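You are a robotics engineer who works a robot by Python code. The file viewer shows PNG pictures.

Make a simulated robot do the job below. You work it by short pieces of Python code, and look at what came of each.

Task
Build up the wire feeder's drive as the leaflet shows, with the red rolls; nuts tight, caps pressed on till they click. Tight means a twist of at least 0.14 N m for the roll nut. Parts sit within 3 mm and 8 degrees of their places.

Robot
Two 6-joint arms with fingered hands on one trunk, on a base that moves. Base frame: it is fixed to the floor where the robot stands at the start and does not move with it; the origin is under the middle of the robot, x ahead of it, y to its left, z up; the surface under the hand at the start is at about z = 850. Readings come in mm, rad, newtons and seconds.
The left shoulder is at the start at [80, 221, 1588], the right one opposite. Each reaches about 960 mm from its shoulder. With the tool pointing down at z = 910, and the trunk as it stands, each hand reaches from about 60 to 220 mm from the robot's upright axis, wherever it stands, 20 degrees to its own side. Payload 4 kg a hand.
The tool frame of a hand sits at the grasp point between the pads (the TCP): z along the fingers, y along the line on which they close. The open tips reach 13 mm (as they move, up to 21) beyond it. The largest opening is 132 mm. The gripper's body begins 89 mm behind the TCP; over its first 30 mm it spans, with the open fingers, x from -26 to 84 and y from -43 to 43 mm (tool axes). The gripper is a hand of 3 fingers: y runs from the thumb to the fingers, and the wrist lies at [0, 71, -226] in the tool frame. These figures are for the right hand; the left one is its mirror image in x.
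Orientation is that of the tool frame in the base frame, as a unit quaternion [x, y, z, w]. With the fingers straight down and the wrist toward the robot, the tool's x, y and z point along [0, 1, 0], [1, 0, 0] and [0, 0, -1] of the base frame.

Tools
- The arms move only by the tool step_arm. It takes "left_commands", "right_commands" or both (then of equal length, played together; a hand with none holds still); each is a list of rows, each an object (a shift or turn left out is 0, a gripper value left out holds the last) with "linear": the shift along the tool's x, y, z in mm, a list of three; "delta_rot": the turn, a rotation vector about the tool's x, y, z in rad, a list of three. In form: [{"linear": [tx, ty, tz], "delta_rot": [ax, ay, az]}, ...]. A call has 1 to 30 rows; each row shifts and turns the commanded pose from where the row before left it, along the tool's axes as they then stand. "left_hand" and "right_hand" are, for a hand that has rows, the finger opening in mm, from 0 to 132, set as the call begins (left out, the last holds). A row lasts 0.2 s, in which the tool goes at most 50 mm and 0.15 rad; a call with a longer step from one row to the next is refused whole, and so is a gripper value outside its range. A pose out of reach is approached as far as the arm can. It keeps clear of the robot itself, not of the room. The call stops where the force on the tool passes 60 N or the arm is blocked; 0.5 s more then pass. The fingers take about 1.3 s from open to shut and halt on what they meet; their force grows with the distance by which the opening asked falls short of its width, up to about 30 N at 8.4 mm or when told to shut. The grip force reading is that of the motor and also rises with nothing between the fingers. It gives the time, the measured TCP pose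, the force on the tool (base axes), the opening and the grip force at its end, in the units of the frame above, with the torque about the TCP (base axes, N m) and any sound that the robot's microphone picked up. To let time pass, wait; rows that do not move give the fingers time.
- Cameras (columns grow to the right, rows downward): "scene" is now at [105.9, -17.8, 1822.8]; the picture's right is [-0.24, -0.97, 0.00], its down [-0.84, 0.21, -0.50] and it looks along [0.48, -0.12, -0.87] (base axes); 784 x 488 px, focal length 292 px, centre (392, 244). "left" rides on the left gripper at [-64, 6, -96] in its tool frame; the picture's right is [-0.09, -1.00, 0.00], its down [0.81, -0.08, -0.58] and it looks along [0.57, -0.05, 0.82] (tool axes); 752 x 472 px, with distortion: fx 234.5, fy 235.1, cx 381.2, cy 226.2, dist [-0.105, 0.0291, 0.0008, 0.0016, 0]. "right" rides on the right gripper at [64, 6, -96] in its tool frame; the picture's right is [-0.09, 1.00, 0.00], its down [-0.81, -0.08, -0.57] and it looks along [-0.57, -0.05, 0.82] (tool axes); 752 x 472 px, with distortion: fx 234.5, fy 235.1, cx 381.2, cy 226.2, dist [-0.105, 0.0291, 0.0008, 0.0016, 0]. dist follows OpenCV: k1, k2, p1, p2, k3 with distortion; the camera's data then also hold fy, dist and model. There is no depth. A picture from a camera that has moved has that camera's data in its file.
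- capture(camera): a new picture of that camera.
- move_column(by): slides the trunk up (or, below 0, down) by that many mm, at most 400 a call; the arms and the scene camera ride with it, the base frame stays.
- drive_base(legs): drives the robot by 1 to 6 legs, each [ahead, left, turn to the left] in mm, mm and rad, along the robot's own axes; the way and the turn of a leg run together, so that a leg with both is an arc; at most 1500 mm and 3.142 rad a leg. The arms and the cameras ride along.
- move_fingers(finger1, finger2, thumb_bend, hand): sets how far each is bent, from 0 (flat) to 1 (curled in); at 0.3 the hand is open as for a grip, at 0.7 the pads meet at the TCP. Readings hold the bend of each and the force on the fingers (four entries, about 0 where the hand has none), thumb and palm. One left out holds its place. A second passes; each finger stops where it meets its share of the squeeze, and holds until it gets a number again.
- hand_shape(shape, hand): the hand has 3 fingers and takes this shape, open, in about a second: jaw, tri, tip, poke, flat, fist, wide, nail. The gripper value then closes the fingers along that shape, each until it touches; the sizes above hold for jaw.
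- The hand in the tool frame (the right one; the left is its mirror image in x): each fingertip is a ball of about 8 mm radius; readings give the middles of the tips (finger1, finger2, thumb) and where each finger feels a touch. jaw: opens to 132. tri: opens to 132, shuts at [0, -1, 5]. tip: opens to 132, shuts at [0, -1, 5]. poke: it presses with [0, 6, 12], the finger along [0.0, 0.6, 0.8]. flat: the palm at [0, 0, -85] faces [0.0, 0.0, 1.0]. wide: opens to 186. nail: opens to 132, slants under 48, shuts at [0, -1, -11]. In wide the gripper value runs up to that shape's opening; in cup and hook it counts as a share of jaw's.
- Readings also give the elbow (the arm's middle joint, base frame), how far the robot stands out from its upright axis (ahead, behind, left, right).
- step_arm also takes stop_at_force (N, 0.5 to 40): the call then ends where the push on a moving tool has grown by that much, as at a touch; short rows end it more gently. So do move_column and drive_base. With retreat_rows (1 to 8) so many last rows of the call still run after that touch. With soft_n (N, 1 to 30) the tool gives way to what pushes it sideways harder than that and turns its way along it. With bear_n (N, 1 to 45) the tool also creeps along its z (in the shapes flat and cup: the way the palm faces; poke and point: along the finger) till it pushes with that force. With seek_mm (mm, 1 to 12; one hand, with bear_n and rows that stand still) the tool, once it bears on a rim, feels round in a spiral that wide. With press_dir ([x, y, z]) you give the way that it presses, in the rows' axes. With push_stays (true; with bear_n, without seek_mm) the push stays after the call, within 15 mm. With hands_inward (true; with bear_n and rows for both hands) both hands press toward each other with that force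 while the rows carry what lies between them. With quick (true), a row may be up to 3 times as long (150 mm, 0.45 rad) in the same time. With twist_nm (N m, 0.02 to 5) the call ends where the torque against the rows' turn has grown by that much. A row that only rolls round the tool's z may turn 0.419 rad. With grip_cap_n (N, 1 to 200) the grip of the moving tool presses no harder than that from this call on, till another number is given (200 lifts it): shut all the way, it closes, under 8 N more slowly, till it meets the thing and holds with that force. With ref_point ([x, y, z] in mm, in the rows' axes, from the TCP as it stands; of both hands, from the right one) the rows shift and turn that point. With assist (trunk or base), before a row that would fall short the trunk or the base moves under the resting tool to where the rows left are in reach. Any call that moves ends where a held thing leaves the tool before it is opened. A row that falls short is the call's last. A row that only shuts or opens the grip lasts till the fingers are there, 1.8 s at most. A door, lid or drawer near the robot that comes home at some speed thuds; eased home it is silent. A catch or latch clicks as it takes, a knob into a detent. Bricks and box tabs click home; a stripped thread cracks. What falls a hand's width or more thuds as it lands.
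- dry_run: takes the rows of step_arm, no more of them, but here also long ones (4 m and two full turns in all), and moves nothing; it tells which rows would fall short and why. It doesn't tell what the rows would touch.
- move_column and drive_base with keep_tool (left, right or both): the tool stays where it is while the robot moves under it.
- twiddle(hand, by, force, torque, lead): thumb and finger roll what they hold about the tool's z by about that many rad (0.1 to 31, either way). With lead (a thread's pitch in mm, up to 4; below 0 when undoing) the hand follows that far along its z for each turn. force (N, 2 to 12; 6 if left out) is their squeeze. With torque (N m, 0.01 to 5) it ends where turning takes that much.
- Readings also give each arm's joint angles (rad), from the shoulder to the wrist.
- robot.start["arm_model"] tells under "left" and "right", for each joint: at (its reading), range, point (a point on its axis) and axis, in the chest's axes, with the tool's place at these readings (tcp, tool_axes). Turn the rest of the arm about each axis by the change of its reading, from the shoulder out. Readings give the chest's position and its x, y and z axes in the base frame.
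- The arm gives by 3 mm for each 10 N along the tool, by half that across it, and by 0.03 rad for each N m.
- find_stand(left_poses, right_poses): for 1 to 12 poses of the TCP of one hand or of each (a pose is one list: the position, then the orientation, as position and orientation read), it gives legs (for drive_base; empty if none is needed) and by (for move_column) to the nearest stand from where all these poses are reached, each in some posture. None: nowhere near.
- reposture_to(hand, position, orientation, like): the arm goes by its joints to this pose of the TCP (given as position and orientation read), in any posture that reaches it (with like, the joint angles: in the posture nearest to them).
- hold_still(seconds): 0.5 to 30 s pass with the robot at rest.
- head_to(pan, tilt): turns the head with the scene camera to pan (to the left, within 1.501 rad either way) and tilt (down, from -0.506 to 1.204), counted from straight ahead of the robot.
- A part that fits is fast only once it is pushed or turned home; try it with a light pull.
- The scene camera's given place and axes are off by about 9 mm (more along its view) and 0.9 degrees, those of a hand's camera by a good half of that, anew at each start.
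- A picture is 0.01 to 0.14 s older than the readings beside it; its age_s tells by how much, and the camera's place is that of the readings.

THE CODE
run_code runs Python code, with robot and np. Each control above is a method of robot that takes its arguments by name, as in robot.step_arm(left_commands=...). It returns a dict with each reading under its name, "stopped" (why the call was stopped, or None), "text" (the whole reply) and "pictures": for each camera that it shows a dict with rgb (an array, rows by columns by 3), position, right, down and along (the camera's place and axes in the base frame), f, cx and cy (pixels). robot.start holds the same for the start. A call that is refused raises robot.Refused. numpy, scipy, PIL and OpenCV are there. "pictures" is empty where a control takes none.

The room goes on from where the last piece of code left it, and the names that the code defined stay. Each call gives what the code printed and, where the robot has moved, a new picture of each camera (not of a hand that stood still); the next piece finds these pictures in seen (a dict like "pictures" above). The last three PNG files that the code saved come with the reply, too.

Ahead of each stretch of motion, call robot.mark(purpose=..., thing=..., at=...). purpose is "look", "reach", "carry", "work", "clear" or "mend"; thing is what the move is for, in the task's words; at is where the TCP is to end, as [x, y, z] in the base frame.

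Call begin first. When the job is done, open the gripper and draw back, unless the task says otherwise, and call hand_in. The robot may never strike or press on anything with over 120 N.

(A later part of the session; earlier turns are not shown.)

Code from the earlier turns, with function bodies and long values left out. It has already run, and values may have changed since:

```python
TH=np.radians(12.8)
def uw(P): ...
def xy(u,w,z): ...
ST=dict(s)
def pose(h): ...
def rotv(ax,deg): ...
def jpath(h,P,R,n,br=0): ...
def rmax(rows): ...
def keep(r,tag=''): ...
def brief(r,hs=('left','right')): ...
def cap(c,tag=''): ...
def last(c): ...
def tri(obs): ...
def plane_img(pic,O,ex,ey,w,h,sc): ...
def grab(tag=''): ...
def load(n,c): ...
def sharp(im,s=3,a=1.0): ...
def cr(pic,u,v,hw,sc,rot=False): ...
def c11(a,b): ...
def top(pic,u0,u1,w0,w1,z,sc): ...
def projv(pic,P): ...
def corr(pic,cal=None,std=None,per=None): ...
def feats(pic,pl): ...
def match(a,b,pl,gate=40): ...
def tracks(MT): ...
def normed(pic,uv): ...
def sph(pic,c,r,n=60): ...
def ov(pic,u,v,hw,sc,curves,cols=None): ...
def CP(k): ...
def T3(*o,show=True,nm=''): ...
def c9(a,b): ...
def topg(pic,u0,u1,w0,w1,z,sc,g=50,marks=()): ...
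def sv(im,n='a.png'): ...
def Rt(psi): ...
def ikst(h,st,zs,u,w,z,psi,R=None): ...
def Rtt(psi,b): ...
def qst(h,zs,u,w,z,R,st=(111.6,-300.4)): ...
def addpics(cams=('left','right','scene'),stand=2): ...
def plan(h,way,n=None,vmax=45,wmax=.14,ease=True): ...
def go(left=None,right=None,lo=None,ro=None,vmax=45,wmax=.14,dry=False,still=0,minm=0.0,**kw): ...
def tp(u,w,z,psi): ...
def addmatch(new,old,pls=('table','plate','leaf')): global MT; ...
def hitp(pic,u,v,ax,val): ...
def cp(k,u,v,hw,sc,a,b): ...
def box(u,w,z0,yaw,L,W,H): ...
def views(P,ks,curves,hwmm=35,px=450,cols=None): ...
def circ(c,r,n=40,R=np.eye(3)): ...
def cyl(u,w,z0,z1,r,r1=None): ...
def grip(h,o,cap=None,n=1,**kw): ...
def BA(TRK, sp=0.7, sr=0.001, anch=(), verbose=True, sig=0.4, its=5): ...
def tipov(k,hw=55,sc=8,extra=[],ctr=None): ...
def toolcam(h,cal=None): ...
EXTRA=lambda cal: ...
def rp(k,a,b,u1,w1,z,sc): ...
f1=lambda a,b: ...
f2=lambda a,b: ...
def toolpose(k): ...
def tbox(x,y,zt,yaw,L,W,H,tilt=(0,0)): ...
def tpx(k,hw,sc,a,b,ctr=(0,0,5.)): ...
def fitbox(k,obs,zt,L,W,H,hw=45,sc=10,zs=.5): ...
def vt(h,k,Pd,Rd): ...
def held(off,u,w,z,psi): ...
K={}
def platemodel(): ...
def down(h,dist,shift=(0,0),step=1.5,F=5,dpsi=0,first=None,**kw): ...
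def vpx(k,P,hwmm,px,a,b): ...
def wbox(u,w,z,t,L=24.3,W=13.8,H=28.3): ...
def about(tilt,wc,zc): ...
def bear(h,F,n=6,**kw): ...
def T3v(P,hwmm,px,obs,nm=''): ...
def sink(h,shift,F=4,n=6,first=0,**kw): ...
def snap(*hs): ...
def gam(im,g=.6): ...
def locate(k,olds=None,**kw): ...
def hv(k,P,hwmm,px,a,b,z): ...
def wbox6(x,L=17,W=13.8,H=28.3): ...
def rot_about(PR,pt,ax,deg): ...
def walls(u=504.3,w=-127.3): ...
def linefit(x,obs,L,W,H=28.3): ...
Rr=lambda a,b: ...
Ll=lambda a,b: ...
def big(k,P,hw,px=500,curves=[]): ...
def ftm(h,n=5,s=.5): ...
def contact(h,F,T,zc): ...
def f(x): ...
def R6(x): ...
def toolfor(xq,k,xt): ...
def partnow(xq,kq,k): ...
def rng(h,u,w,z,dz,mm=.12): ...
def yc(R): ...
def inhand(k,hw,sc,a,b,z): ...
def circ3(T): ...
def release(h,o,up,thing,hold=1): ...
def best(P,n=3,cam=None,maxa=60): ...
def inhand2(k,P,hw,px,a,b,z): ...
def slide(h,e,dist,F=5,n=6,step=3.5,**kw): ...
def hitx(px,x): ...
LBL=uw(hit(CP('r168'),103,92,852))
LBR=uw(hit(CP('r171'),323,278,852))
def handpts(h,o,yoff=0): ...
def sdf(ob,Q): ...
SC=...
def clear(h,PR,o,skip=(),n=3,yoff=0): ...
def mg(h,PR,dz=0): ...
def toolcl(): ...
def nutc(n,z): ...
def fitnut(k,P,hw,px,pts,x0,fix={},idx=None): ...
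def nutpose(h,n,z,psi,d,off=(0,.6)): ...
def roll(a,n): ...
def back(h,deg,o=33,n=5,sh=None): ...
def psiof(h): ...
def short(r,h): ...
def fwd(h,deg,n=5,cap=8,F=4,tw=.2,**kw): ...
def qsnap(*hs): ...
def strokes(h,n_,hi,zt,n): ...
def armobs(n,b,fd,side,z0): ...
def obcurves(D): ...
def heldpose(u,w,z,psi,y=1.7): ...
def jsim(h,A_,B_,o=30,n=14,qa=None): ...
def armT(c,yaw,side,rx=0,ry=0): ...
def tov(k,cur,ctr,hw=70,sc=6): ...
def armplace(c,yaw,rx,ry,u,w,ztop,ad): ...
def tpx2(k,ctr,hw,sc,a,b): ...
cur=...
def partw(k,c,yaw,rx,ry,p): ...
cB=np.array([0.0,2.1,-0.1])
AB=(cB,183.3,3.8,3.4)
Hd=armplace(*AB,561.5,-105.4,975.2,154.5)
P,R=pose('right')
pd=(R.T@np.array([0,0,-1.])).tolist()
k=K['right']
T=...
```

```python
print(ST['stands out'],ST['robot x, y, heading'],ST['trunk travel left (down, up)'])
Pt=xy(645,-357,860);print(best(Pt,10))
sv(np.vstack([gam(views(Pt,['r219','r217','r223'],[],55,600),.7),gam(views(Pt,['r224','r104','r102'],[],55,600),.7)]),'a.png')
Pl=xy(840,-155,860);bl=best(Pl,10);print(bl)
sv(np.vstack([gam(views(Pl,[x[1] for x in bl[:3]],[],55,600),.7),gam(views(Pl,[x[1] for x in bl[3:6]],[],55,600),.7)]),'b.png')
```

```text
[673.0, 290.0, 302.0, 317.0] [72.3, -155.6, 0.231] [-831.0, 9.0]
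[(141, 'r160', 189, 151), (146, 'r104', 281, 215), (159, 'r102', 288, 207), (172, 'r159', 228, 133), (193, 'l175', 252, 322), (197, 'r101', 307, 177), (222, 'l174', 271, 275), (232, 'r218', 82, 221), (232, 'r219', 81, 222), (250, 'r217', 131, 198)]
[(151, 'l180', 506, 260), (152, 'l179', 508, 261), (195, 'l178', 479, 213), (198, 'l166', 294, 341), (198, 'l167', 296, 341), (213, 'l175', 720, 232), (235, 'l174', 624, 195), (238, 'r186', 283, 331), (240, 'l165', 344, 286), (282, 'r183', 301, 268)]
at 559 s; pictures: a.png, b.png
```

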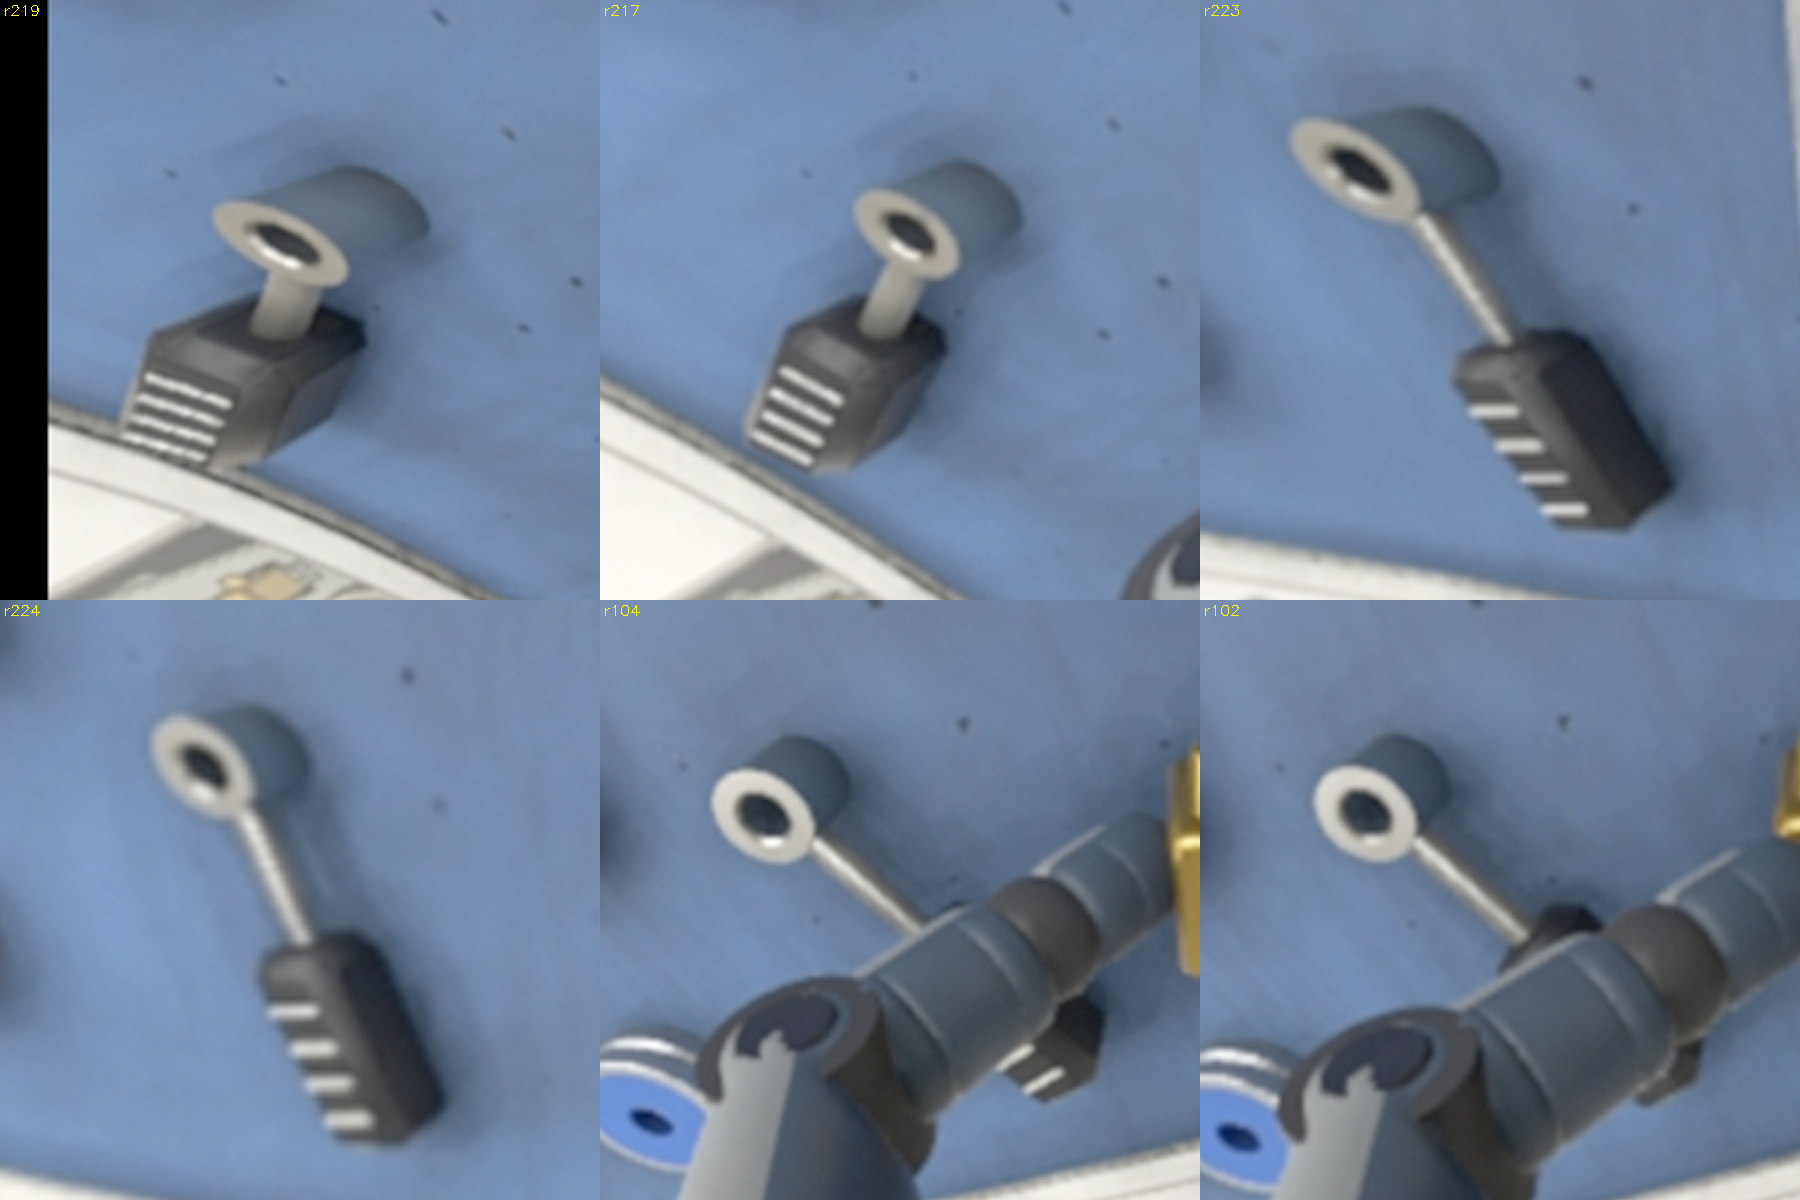

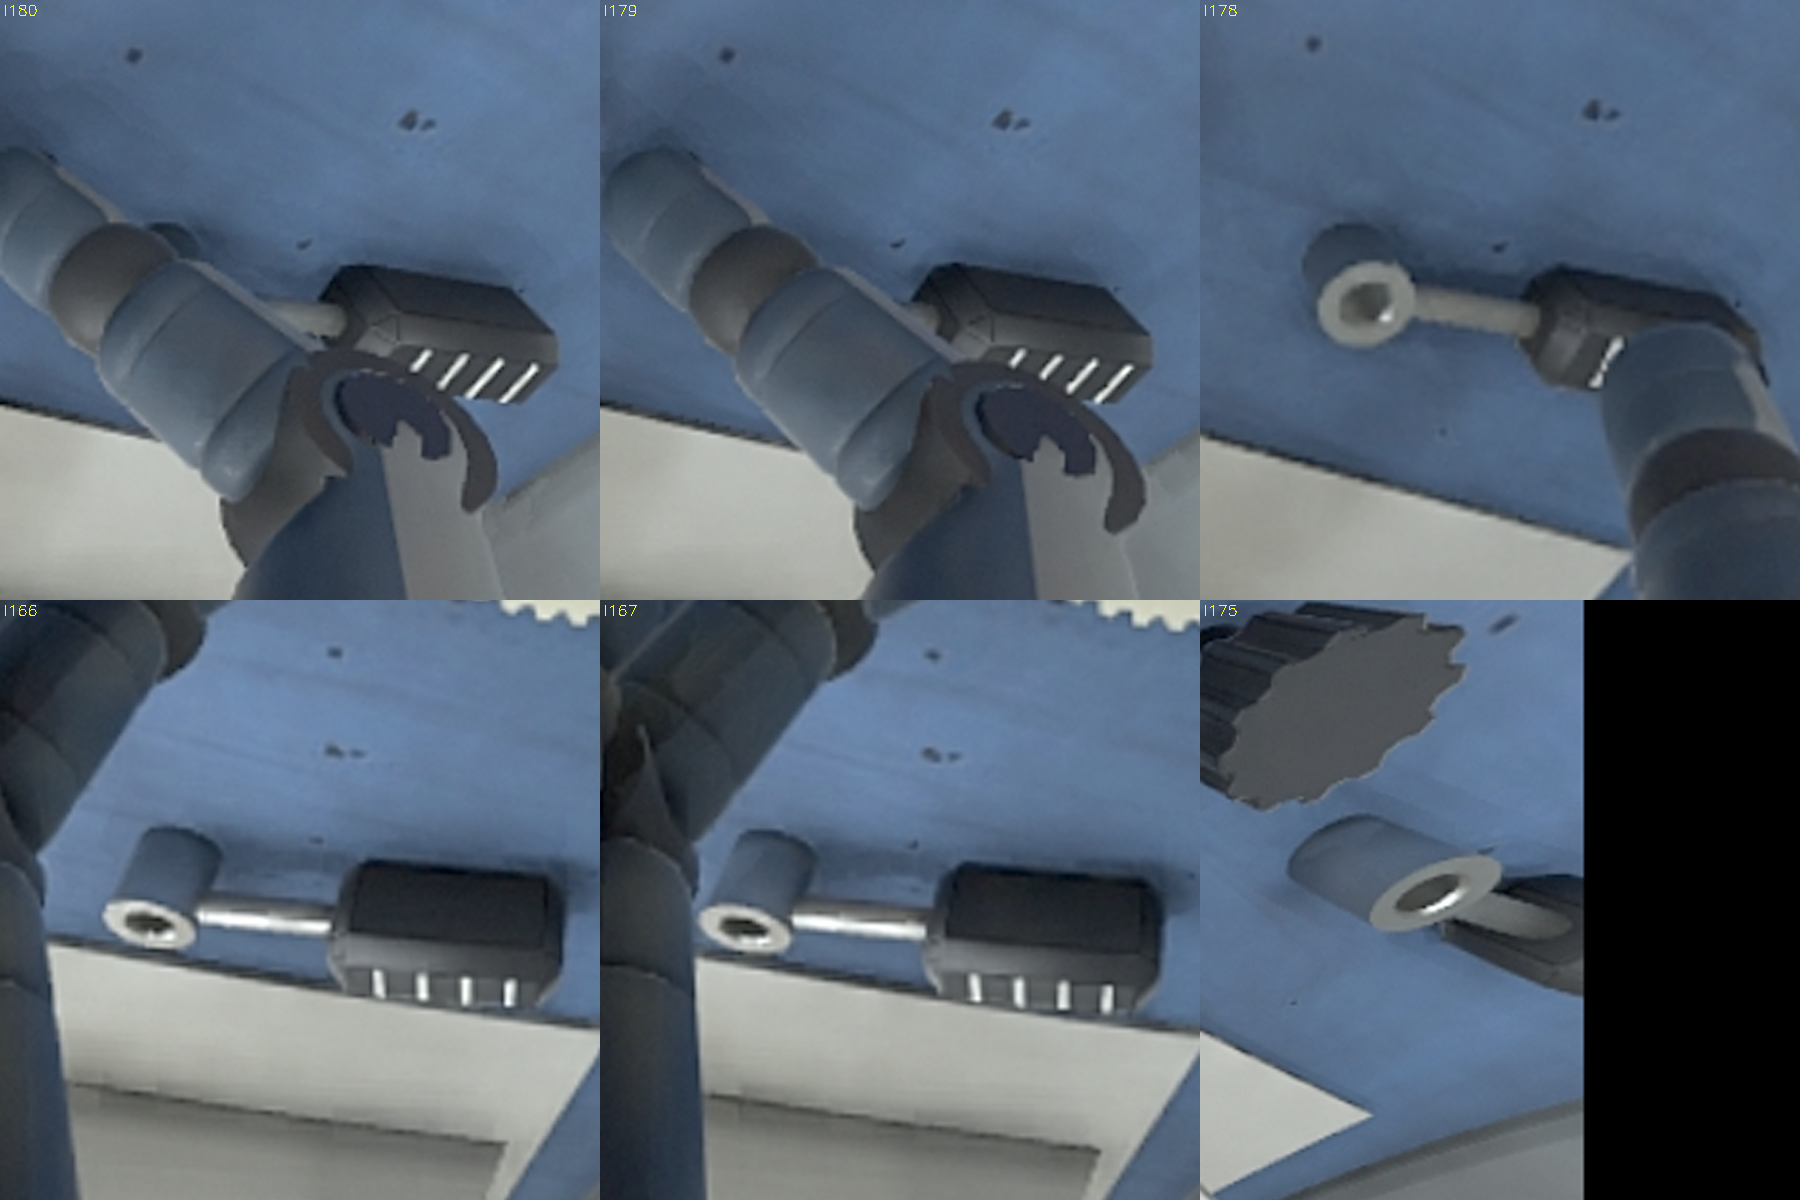

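```python
eR=T3v(Pt,55,600,[('r219',282,244),('r217',907,234),('r223',1356,170),('r224',201,767),('r104',763,816),('r102',1365,813)],'eyeR')
s1=T3v(Pt,55,600,[('r219',188,390),('r217',812,385),('r223',1494,411),('r224',294,1011)],'s1')
s4=T3v(Pt,55,600,[('r217',781,450),('r223',1564,510),('r224',348,1120)],'s4')
eL=T3v(Pl,55,600,[('l178',1366,303),('l166',149,925),('l167',745,929),('l175',1435,892)],'eyeL')
l1=T3v(Pl,55,600,[('l166',378,984),('l178',1607,361),('l167',975,988)],'l1')
l4=T3v(Pl,55,600,[('l166',510,993),('l180',520,383),('l179',1115,384)],'l4')
print(np.degrees(np.arctan2(*(s4-eR)[[1,0]])),np.linalg.norm((s4-eR)[:2]),np.linalg.norm((s1-eR)[:2]),np.degrees(np.arctan2(*(l4-eL)[[1,0]])),np.linalg.norm((l4-eL)[:2]))
def tens(e,yaw,z0):
    d=np.array([np.cos(np.radians(yaw)),np.sin(np.radians(yaw))]);e=np.array(e[:2]);c=e+d*TH[0]
    return cyl(e[0],e[1],z0,z0+TH[4],8.3)+[circ(xy(*e,z0+TH[4]),4.2)]+box(c[0],c[1],z0,yaw,TH[1],TH[2],TH[3])+[[xy(*(e+d*8),z0+13),xy(*(e+d*35),z0+13)]]
TH=[53,40,20,26,19.5]
sv(np.vstack([gam(views(Pt,['r219','r217','r223'],tens(eR,17,851.5),55,600),.7),gam(views(Pl,['l180','l178','l166'],tens(eL,11,851.5),55,600),.7)]),'a.png')
```

```text
eyeR [ 619.67 -365.75  867.45] [0.12, 0.12, 0.16, 0.13, 0.28, 0.15]
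s1 [ 661.88 -351.12  873.63] [0.08, 0.22, 0.2, 0.06]
s4 [ 684.09 -342.85  874.27] [0.03, 0.06, 0.08]
eyeL [ 813.84 -162.51  867.29] [0.81, 0.65, 0.62, 0.43]
l1 [ 857.23 -153.02  873.67] [0.43, 0.57, 0.57]
l4 [ 881.05 -147.62  873.44] [0.13, 0.41, 0.4]
19.57335610721873 68.36424434897386 44.665557761304804 12.489158844363175 68.83949883324779
at 559 s; pictures: a.png
```

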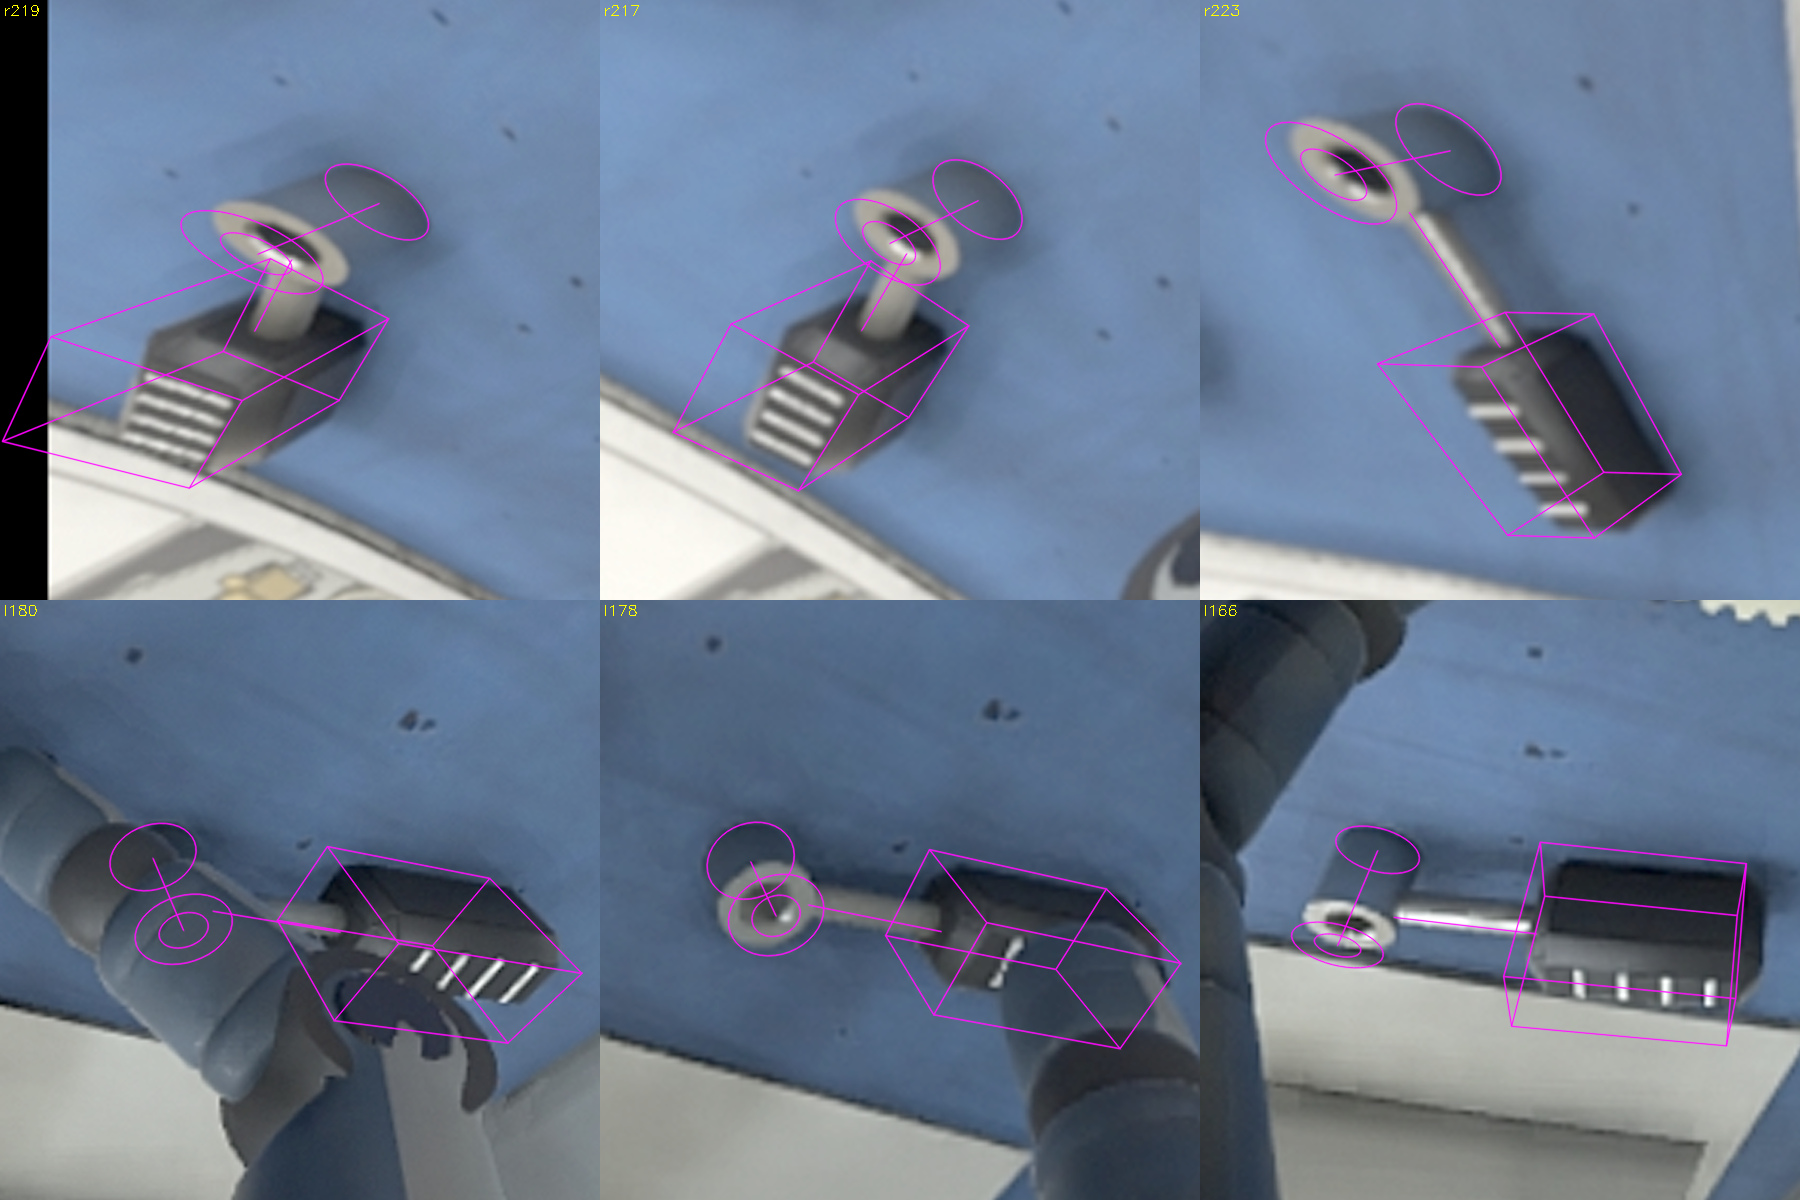

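```python
TH=[56.5,41,21,22,16]
def tensobs(n,e,yaw,z0):
    d=np.array([np.cos(np.radians(yaw)),np.sin(np.radians(yaw))]);e=np.array(e[:2])
    return {n+'e':('c',*e,z0,z0+16,8.2),n+'r':('b',*(e+d*22),z0+8,z0+14,yaw,30,6),n+'h':('b',*(e+d*56.5),z0,z0+22,yaw,41,21)}
SC.pop('tensL',None);SC.pop('tensR',None);SC.update(tensobs('tL',eL,12.3,851.5));SC.update(tensobs('tR',eR,19.5,851.5))
def lean(u,w,z,psi,ax,t):
    """tool leaning back (body toward -axis direction) by t deg"""
    a=xy(np.cos(np.radians(ax)),np.sin(np.radians(ax)),0);n=np.cross([0,0,1],a)
    return xy(u,w,z),rotv(n,-t)@Rt(psi)
T=lean(869,-150.5,868,102.3,12.3,20);print(uw(T[1][:,2]))
for h in('right','left'):
  for psi in(102.3,282.3):
    for t in(0,10,20):
        T=lean(869,-150.5,868,psi,12.3,t);Tp=lean(584.5,-36.3,938.5,psi-12.3,0,t);Th=lean(584.5,-36.3,965,psi-12.3,0,t)
        print(h,psi,t,'clear',clear(h,T,30,skip=('tLh','tLr'),n=1),'pick',[(dz,mg(h,T,dz)) for dz in(-200,-250,-300,-350,-400,-450,-500) if mg(h,T,dz) is not None])
        print('      place',[(dz,mg(h,Th,dz)) for dz in(0,-100,-150,-200,-250,-300) if mg(h,Th,dz) is not None])
```

```text
[ 0.33  0.07 -0.94]
right 102.3 0 clear [(-5.3, 'leaflet')] pick []
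      place [(-100, 0.02), (-150, -0.12), (-200, -0.22), (-250, -0.31), (-300, -0.39)]
right 102.3 10 clear [(-6.5, 'leaflet')] pick []
      place [(0, 0.31), (-100, 0.03), (-150, -0.09), (-200, -0.18), (-250, -0.27), (-300, -0.34)]
right 102.3 20 clear [(-7.6, 'leaflet')] pick []
      place [(0, 0.34), (-100, 0.07), (-150, -0.03), (-200, -0.12), (-250, -0.2), (-300, -0.27)]
right 282.3 0 clear [(-65.1, 'leaflet')] pick []
      place [(0, 0.86), (-100, 0.61), (-150, 0.5), (-200, 0.4), (-250, 0.3), (-300, 0.21)]
right 282.3 10 clear [(-42.5, 'leaflet')] pick []
      place [(0, 0.97), (-100, 0.71), (-150, 0.59), (-200, 0.48), (-250, 0.37), (-300, 0.27)]
right 282.3 20 clear [(-30.5, 'leaflet')] pick [(-400, 0.39), (-450, 0.5), (-500, 0.48)]
      place [(0, 1.1), (-100, 0.84), (-150, 0.71), (-200, 0.59), (-250, 0.47), (-300, 0.36)]
left 102.3 0 clear [(-5.3, 'leaflet')] pick []
      place [(0, 0.45), (-100, 0.23), (-150, 0.13), (-200, 0.03), (-250, -0.06), (-300, -0.14)]
left 102.3 10 clear [(-6.5, 'leaflet')] pick [(-450, 0.39), (-500, 0.41)]
      place [(0, 0.56), (-100, 0.34), (-150, 0.23), (-200, 0.13), (-250, 0.03), (-300, -0.06)]
left 102.3 20 clear [(-7.6, 'leaflet')] pick [(-300, 0.54), (-350, 0.7), (-400, 0.72), (-450, 0.64), (-500, 0.57)]
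      place [(0, 0.7), (-100, 0.48), (-150, 0.37), (-200, 0.26), (-250, 0.15), (-300, 0.04)]
left 282.3 0 clear [(-65.1, 'leaflet')] pick []
      place [(0, 0.24), (-100, 0.02), (-150, -0.08), (-200, -0.17), (-250, -0.25), (-300, -0.32)]
left 282.3 10 clear [(-42.5, 'leaflet')] pick []
      place [(0, 0.33), (-100, 0.11), (-150, 0.01), (-200, -0.08), (-250, -0.16), (-300, -0.24)]
left 282.3 20 clear [(-30.5, 'leaflet')] pick []
      place [(0, 0.43), (-100, 0.22), (-150, 0.12), (-200, 0.03), (-250, -0.06), (-300, -0.14)]
at 559 s; pictures: none, as the robot has not moved
```

```python
for k_,pts in [('l166',[(50,943),(598,1025)]),('l178',[(1200,433),(1630,548)]),('l180',[(0,403),(150,437)])]:
    print(k_,[hv(k_,Pl,55,600,a,b,851.5) for a,b in pts])
Py=xy(791,-662,858);by=best(Py,8);print(by)
ex=(LBR-LBL)/np.linalg.norm(LBR-LBL);bk=np.array([-ex[1],ex[0],0]);print(LBL,LBR,bk)
cur=[[xy(*LBR),xy(*(LBR+bk*170))],[xy(*LBR),xy(*(LBR+bk*140+[0,0,252]))],[xy(*LBL),xy(*LBR)]]+cyl(791,-662,851.5,863.5,9)
sv(np.vstack([gam(views(Py,[x[1] for x in by[:3]],cur,110,600),.7),gam(views(Py,['r165','r164','r109'],cur,110,600),.7)]),'a.png')
```

```text
l166 [array([ 786.58, -215.72,  851.5 ]), array([ 916.2 , -204.18,  851.5 ])]
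l178 [array([ 806.25, -210.79,  851.5 ]), array([ 918.97, -202.24,  851.5 ])]
l180 [array([ 806.26, -211.4 ,  851.5 ]), array([ 845.28, -208.7 ,  851.5 ])]
[(237, 'r174', 266, 331), (237, 'r175', 266, 332), (248, 'r111', 300, 329), (255, 'r166', 116, 280), (255, 'r167', 116, 280), (261, 'r171', 282, 289), (271, 'r109', 311, 289), (283, 'r165', 165, 234)]
[ 730.46 -215.47  852.  ] [ 759.42 -631.71  852.  ] [1.   0.07 0.  ]
at 559 s; pictures: a.png
```

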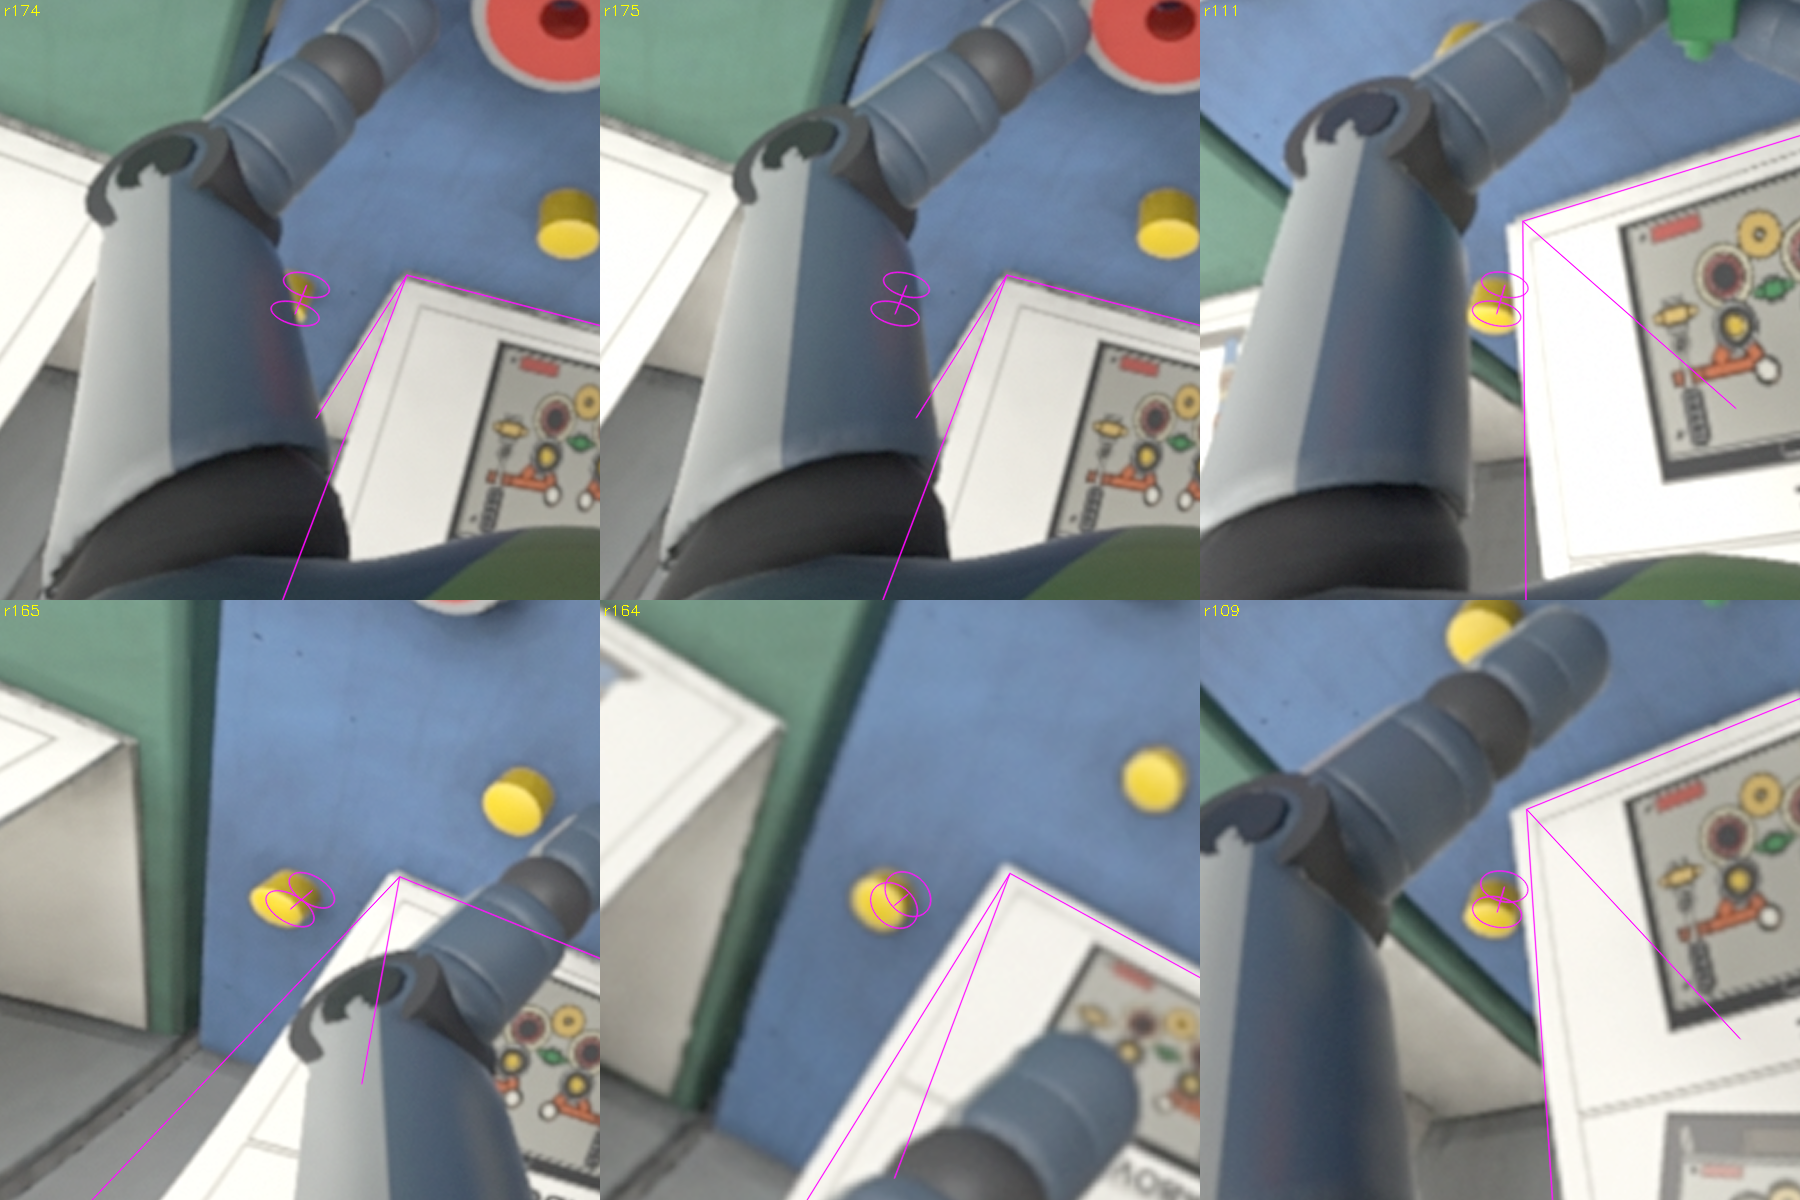

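```python
r=release('right',20,52,'left orange pressure arm',hold=2)
qsnap('right');k=K['right']
cur=obcurves({k_:v for k_,v in SC.items() if k_[0] in 'RL' and k_ not in('leaflet',)})+cyl(561.5,-105.4,943.5,951.2,3)+cyl(561.5,-150,943.5,951.2,3)
sv(big(k,xy(545,-100,935),85,1100,cur),'a.png')
Pb=xy(602,-428,864)
sv(np.hstack([big(k_,Pb,35,450,cyl(601.5,-429,851.5,865.5,20)) for k_ in('r225','r226','r224','r104')]),'b.png')
```

```text
stopped: None | t 561.3 | chest [75.9, -156.8, 1577.2]
right [571.1  23.1 991.1] uw [ 562.03 -104.    991.1 ] psi -98.8 tilt 5.1 F [0.6, 0.3, -0.4] T [-0.03, -0.01, 0.01] open 20.0 grip 0.1
  > right joints allow a turn about the tool's z of: [0.524, -2.269]
at 561 s; pictures: scene, right, a.png, b.png
```

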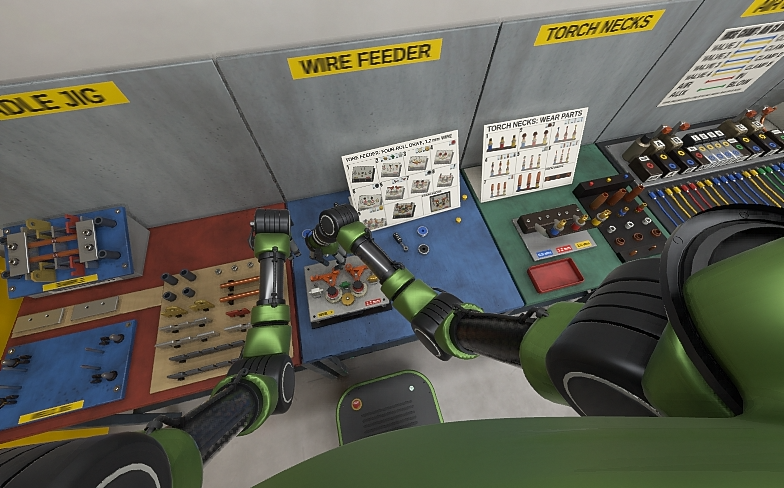

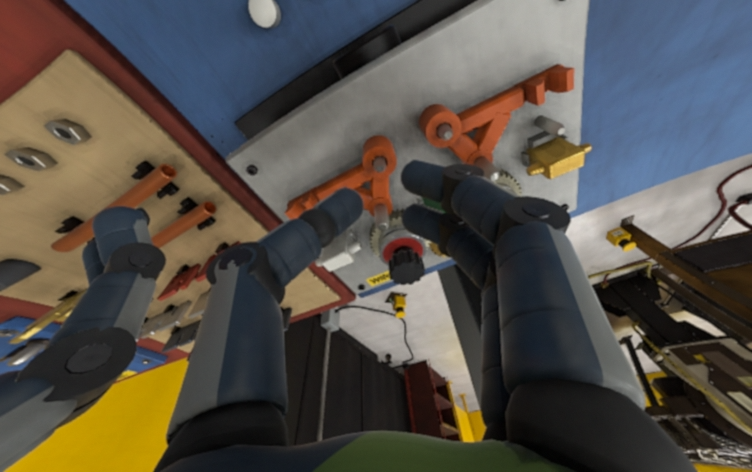

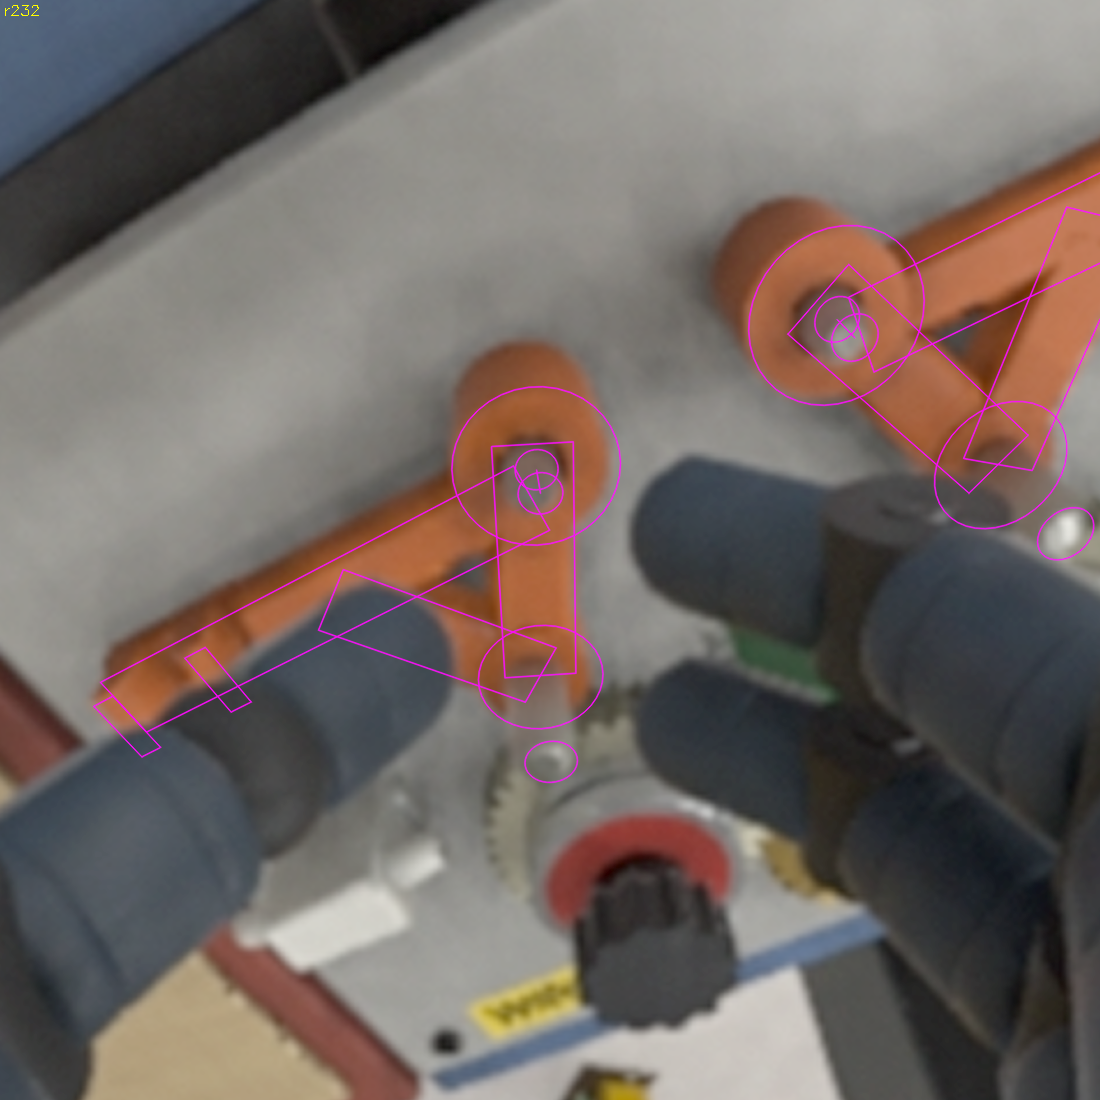

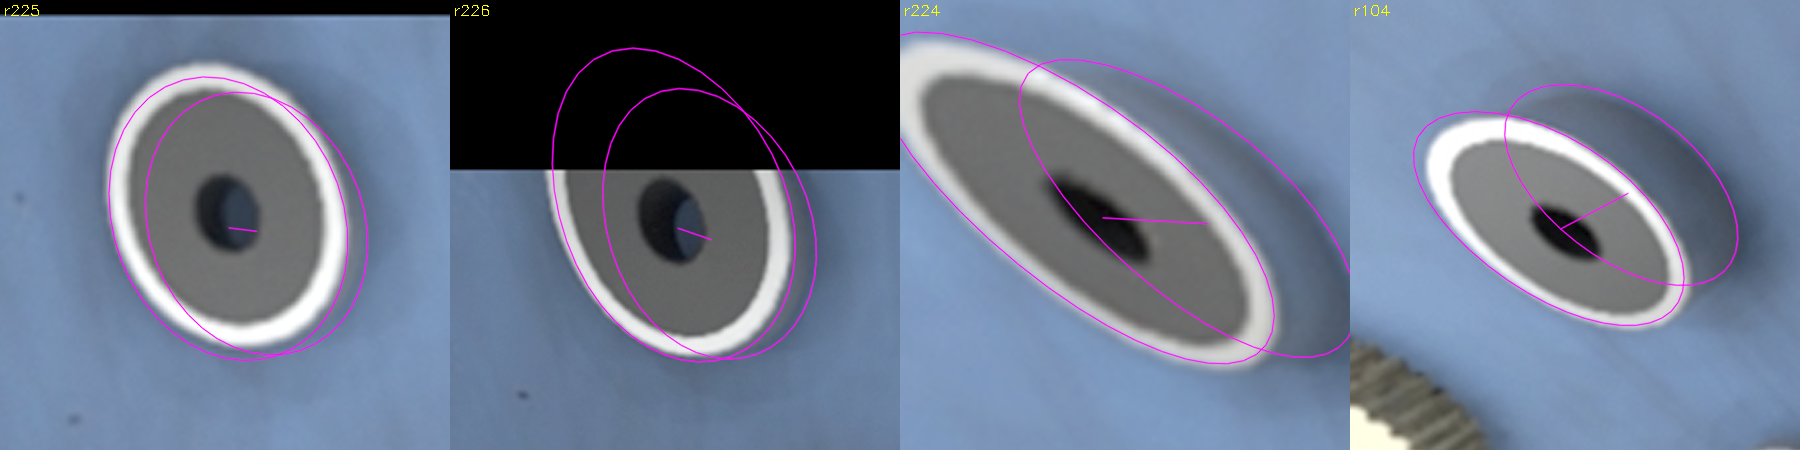

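```python
T=held((0,yc(20)),602.3,-428.5,866.5,265);print(yc(20),clear('right',T,52,skip=('blackR',)),mg('right',T))
robot.mark(purpose='reach',thing='black pressure roll (right)',at=T[0].tolist())
r=go(right=[tp(580,-270,990,256),tp(600,-405,945,264),(T[0]+[0,0,24],T[1])],ro=52,still=1)
snap('right');k=K['right']
sv(big(k,Pb,40,800,cyl(602.3,-428.5,851.5,865.5,20)+[circ(xy(602.3,-428.5,865.5),5.3)]),'a.png')
```

```text
0.9066133775521763 [(8.7, 'tRe'), (20.8, 'tRr'), (42.0, 'blueR')] 0.63
stopped: None | t 564.0 | chest [76.1, -158.0, 1578.3]
right [ 679.9 -286.5  890.4] uw [ 599.53 -430.01  890.4 ] psi -82.4 tilt 0.2 F [0.2, 0.3, 0.4] T [-0.01, 0.02, 0.02] open 52.3 grip 0.0
  > right joints allow a turn about the tool's z of: [1.396, -1.92]
r233 few matches 0
at 564 s; pictures: scene, right, a.png
```

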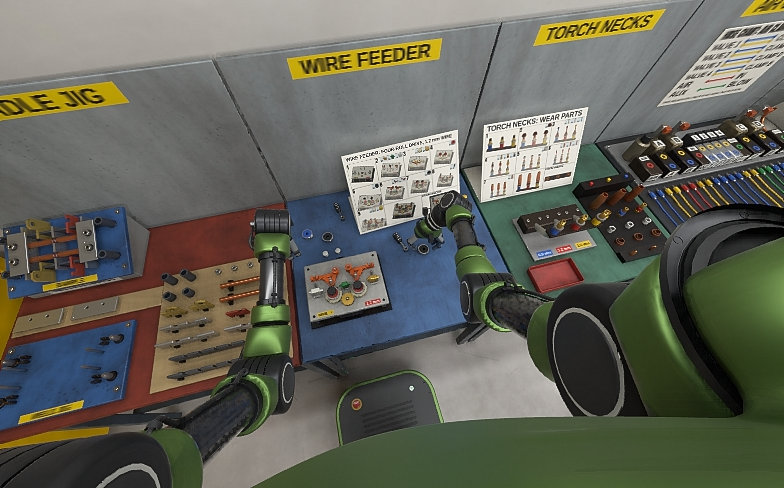

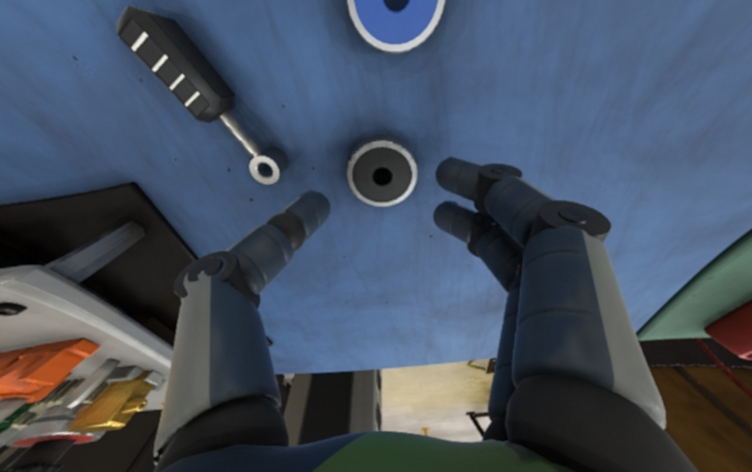

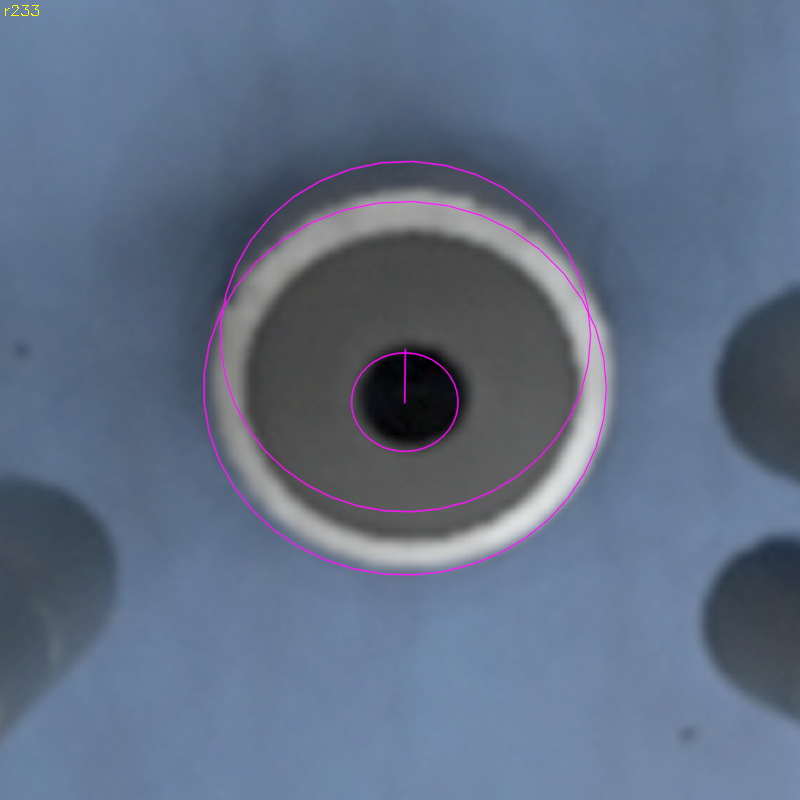

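```python
b=hv(k,Pb,40,800,412,393,865.4);print(b,uw(toolpose(k)[0]))
T=vt('right',k,*held((0,yc(20)),b[0],b[1],866.0,265));print(uw(T[0]))
r=go(right=[(T[0]+[0,0,12],T[1]),T],vmax=9,stop_at_force=5)
r=grip('right',0,cap=22,n=1)
snap('right');k=K['right']
Pv,Rv=toolpose(k)
def rollT(c,rx=0,ry=0,R_=20,h=14,rb=5.3):
    Rm=rotv([1,0,0],rx)@rotv([0,1,0],ry);C=lambda z,r:circ([0,0,z],r)@Rm.T+np.array(c)
    return [C(0,R_),C(0,rb),C(h,R_),C(h,rb)]
sv(tov(k,rollT([0,0.9,0.6]),[0,0,5],60,7),'a.png')
```

```text
[ 603.14 -429.43  865.4 ] [ 598.87 -428.85  890.95]
[ 603.87 -429.69  865.45]
stopped: None | t 566.1 | chest [76.4, -158.0, 1578.3]
right [ 684.7 -284.6  865.4] uw [ 604.63 -429.22  865.4 ] psi -82.4 tilt 0.2 F [-0.5, -0.6, -0.8] T [-0.04, -0.01, 0.0] open 52.3 grip 0.0
  > right joints allow a turn about the tool's z of: [1.396, -0.524]
stopped: None | t 567.5 | chest [76.5, -158.1, 1578.3]
right [ 685.  -283.8  864.6] uw [ 605.1  -428.51  864.6 ] psi -82.4 tilt 0.2 F [-0.4, -0.1, -0.2] T [-0.01, 0.01, -0.01] open 33.5 grip 15.7
  > right joints allow a turn about the tool's z of: [1.396, -0.524]
  tips [[11.9, 22.8, 4.4], [-12.0, 24.3, 5.5], [-0.2, -24.2, 3.1]] ff [6.8, 6.8, 0.0, 0.1, 13.4, 0.0] [('right_touch', [[7.3, 18.0, 5.6], [-9.9, 19.5, 5.2], [0.0, -18.1, 2.3]])]
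r234 n 17 med 0.15 corr [-0.35 -0.24 -0.1 ] sd [0.26 0.24 0.78] | tool [ 604.59 -427.22  866.15] psi 264.8 z-axis [-0.34 -0.12]
at 568 s; pictures: scene, right, a.png
```

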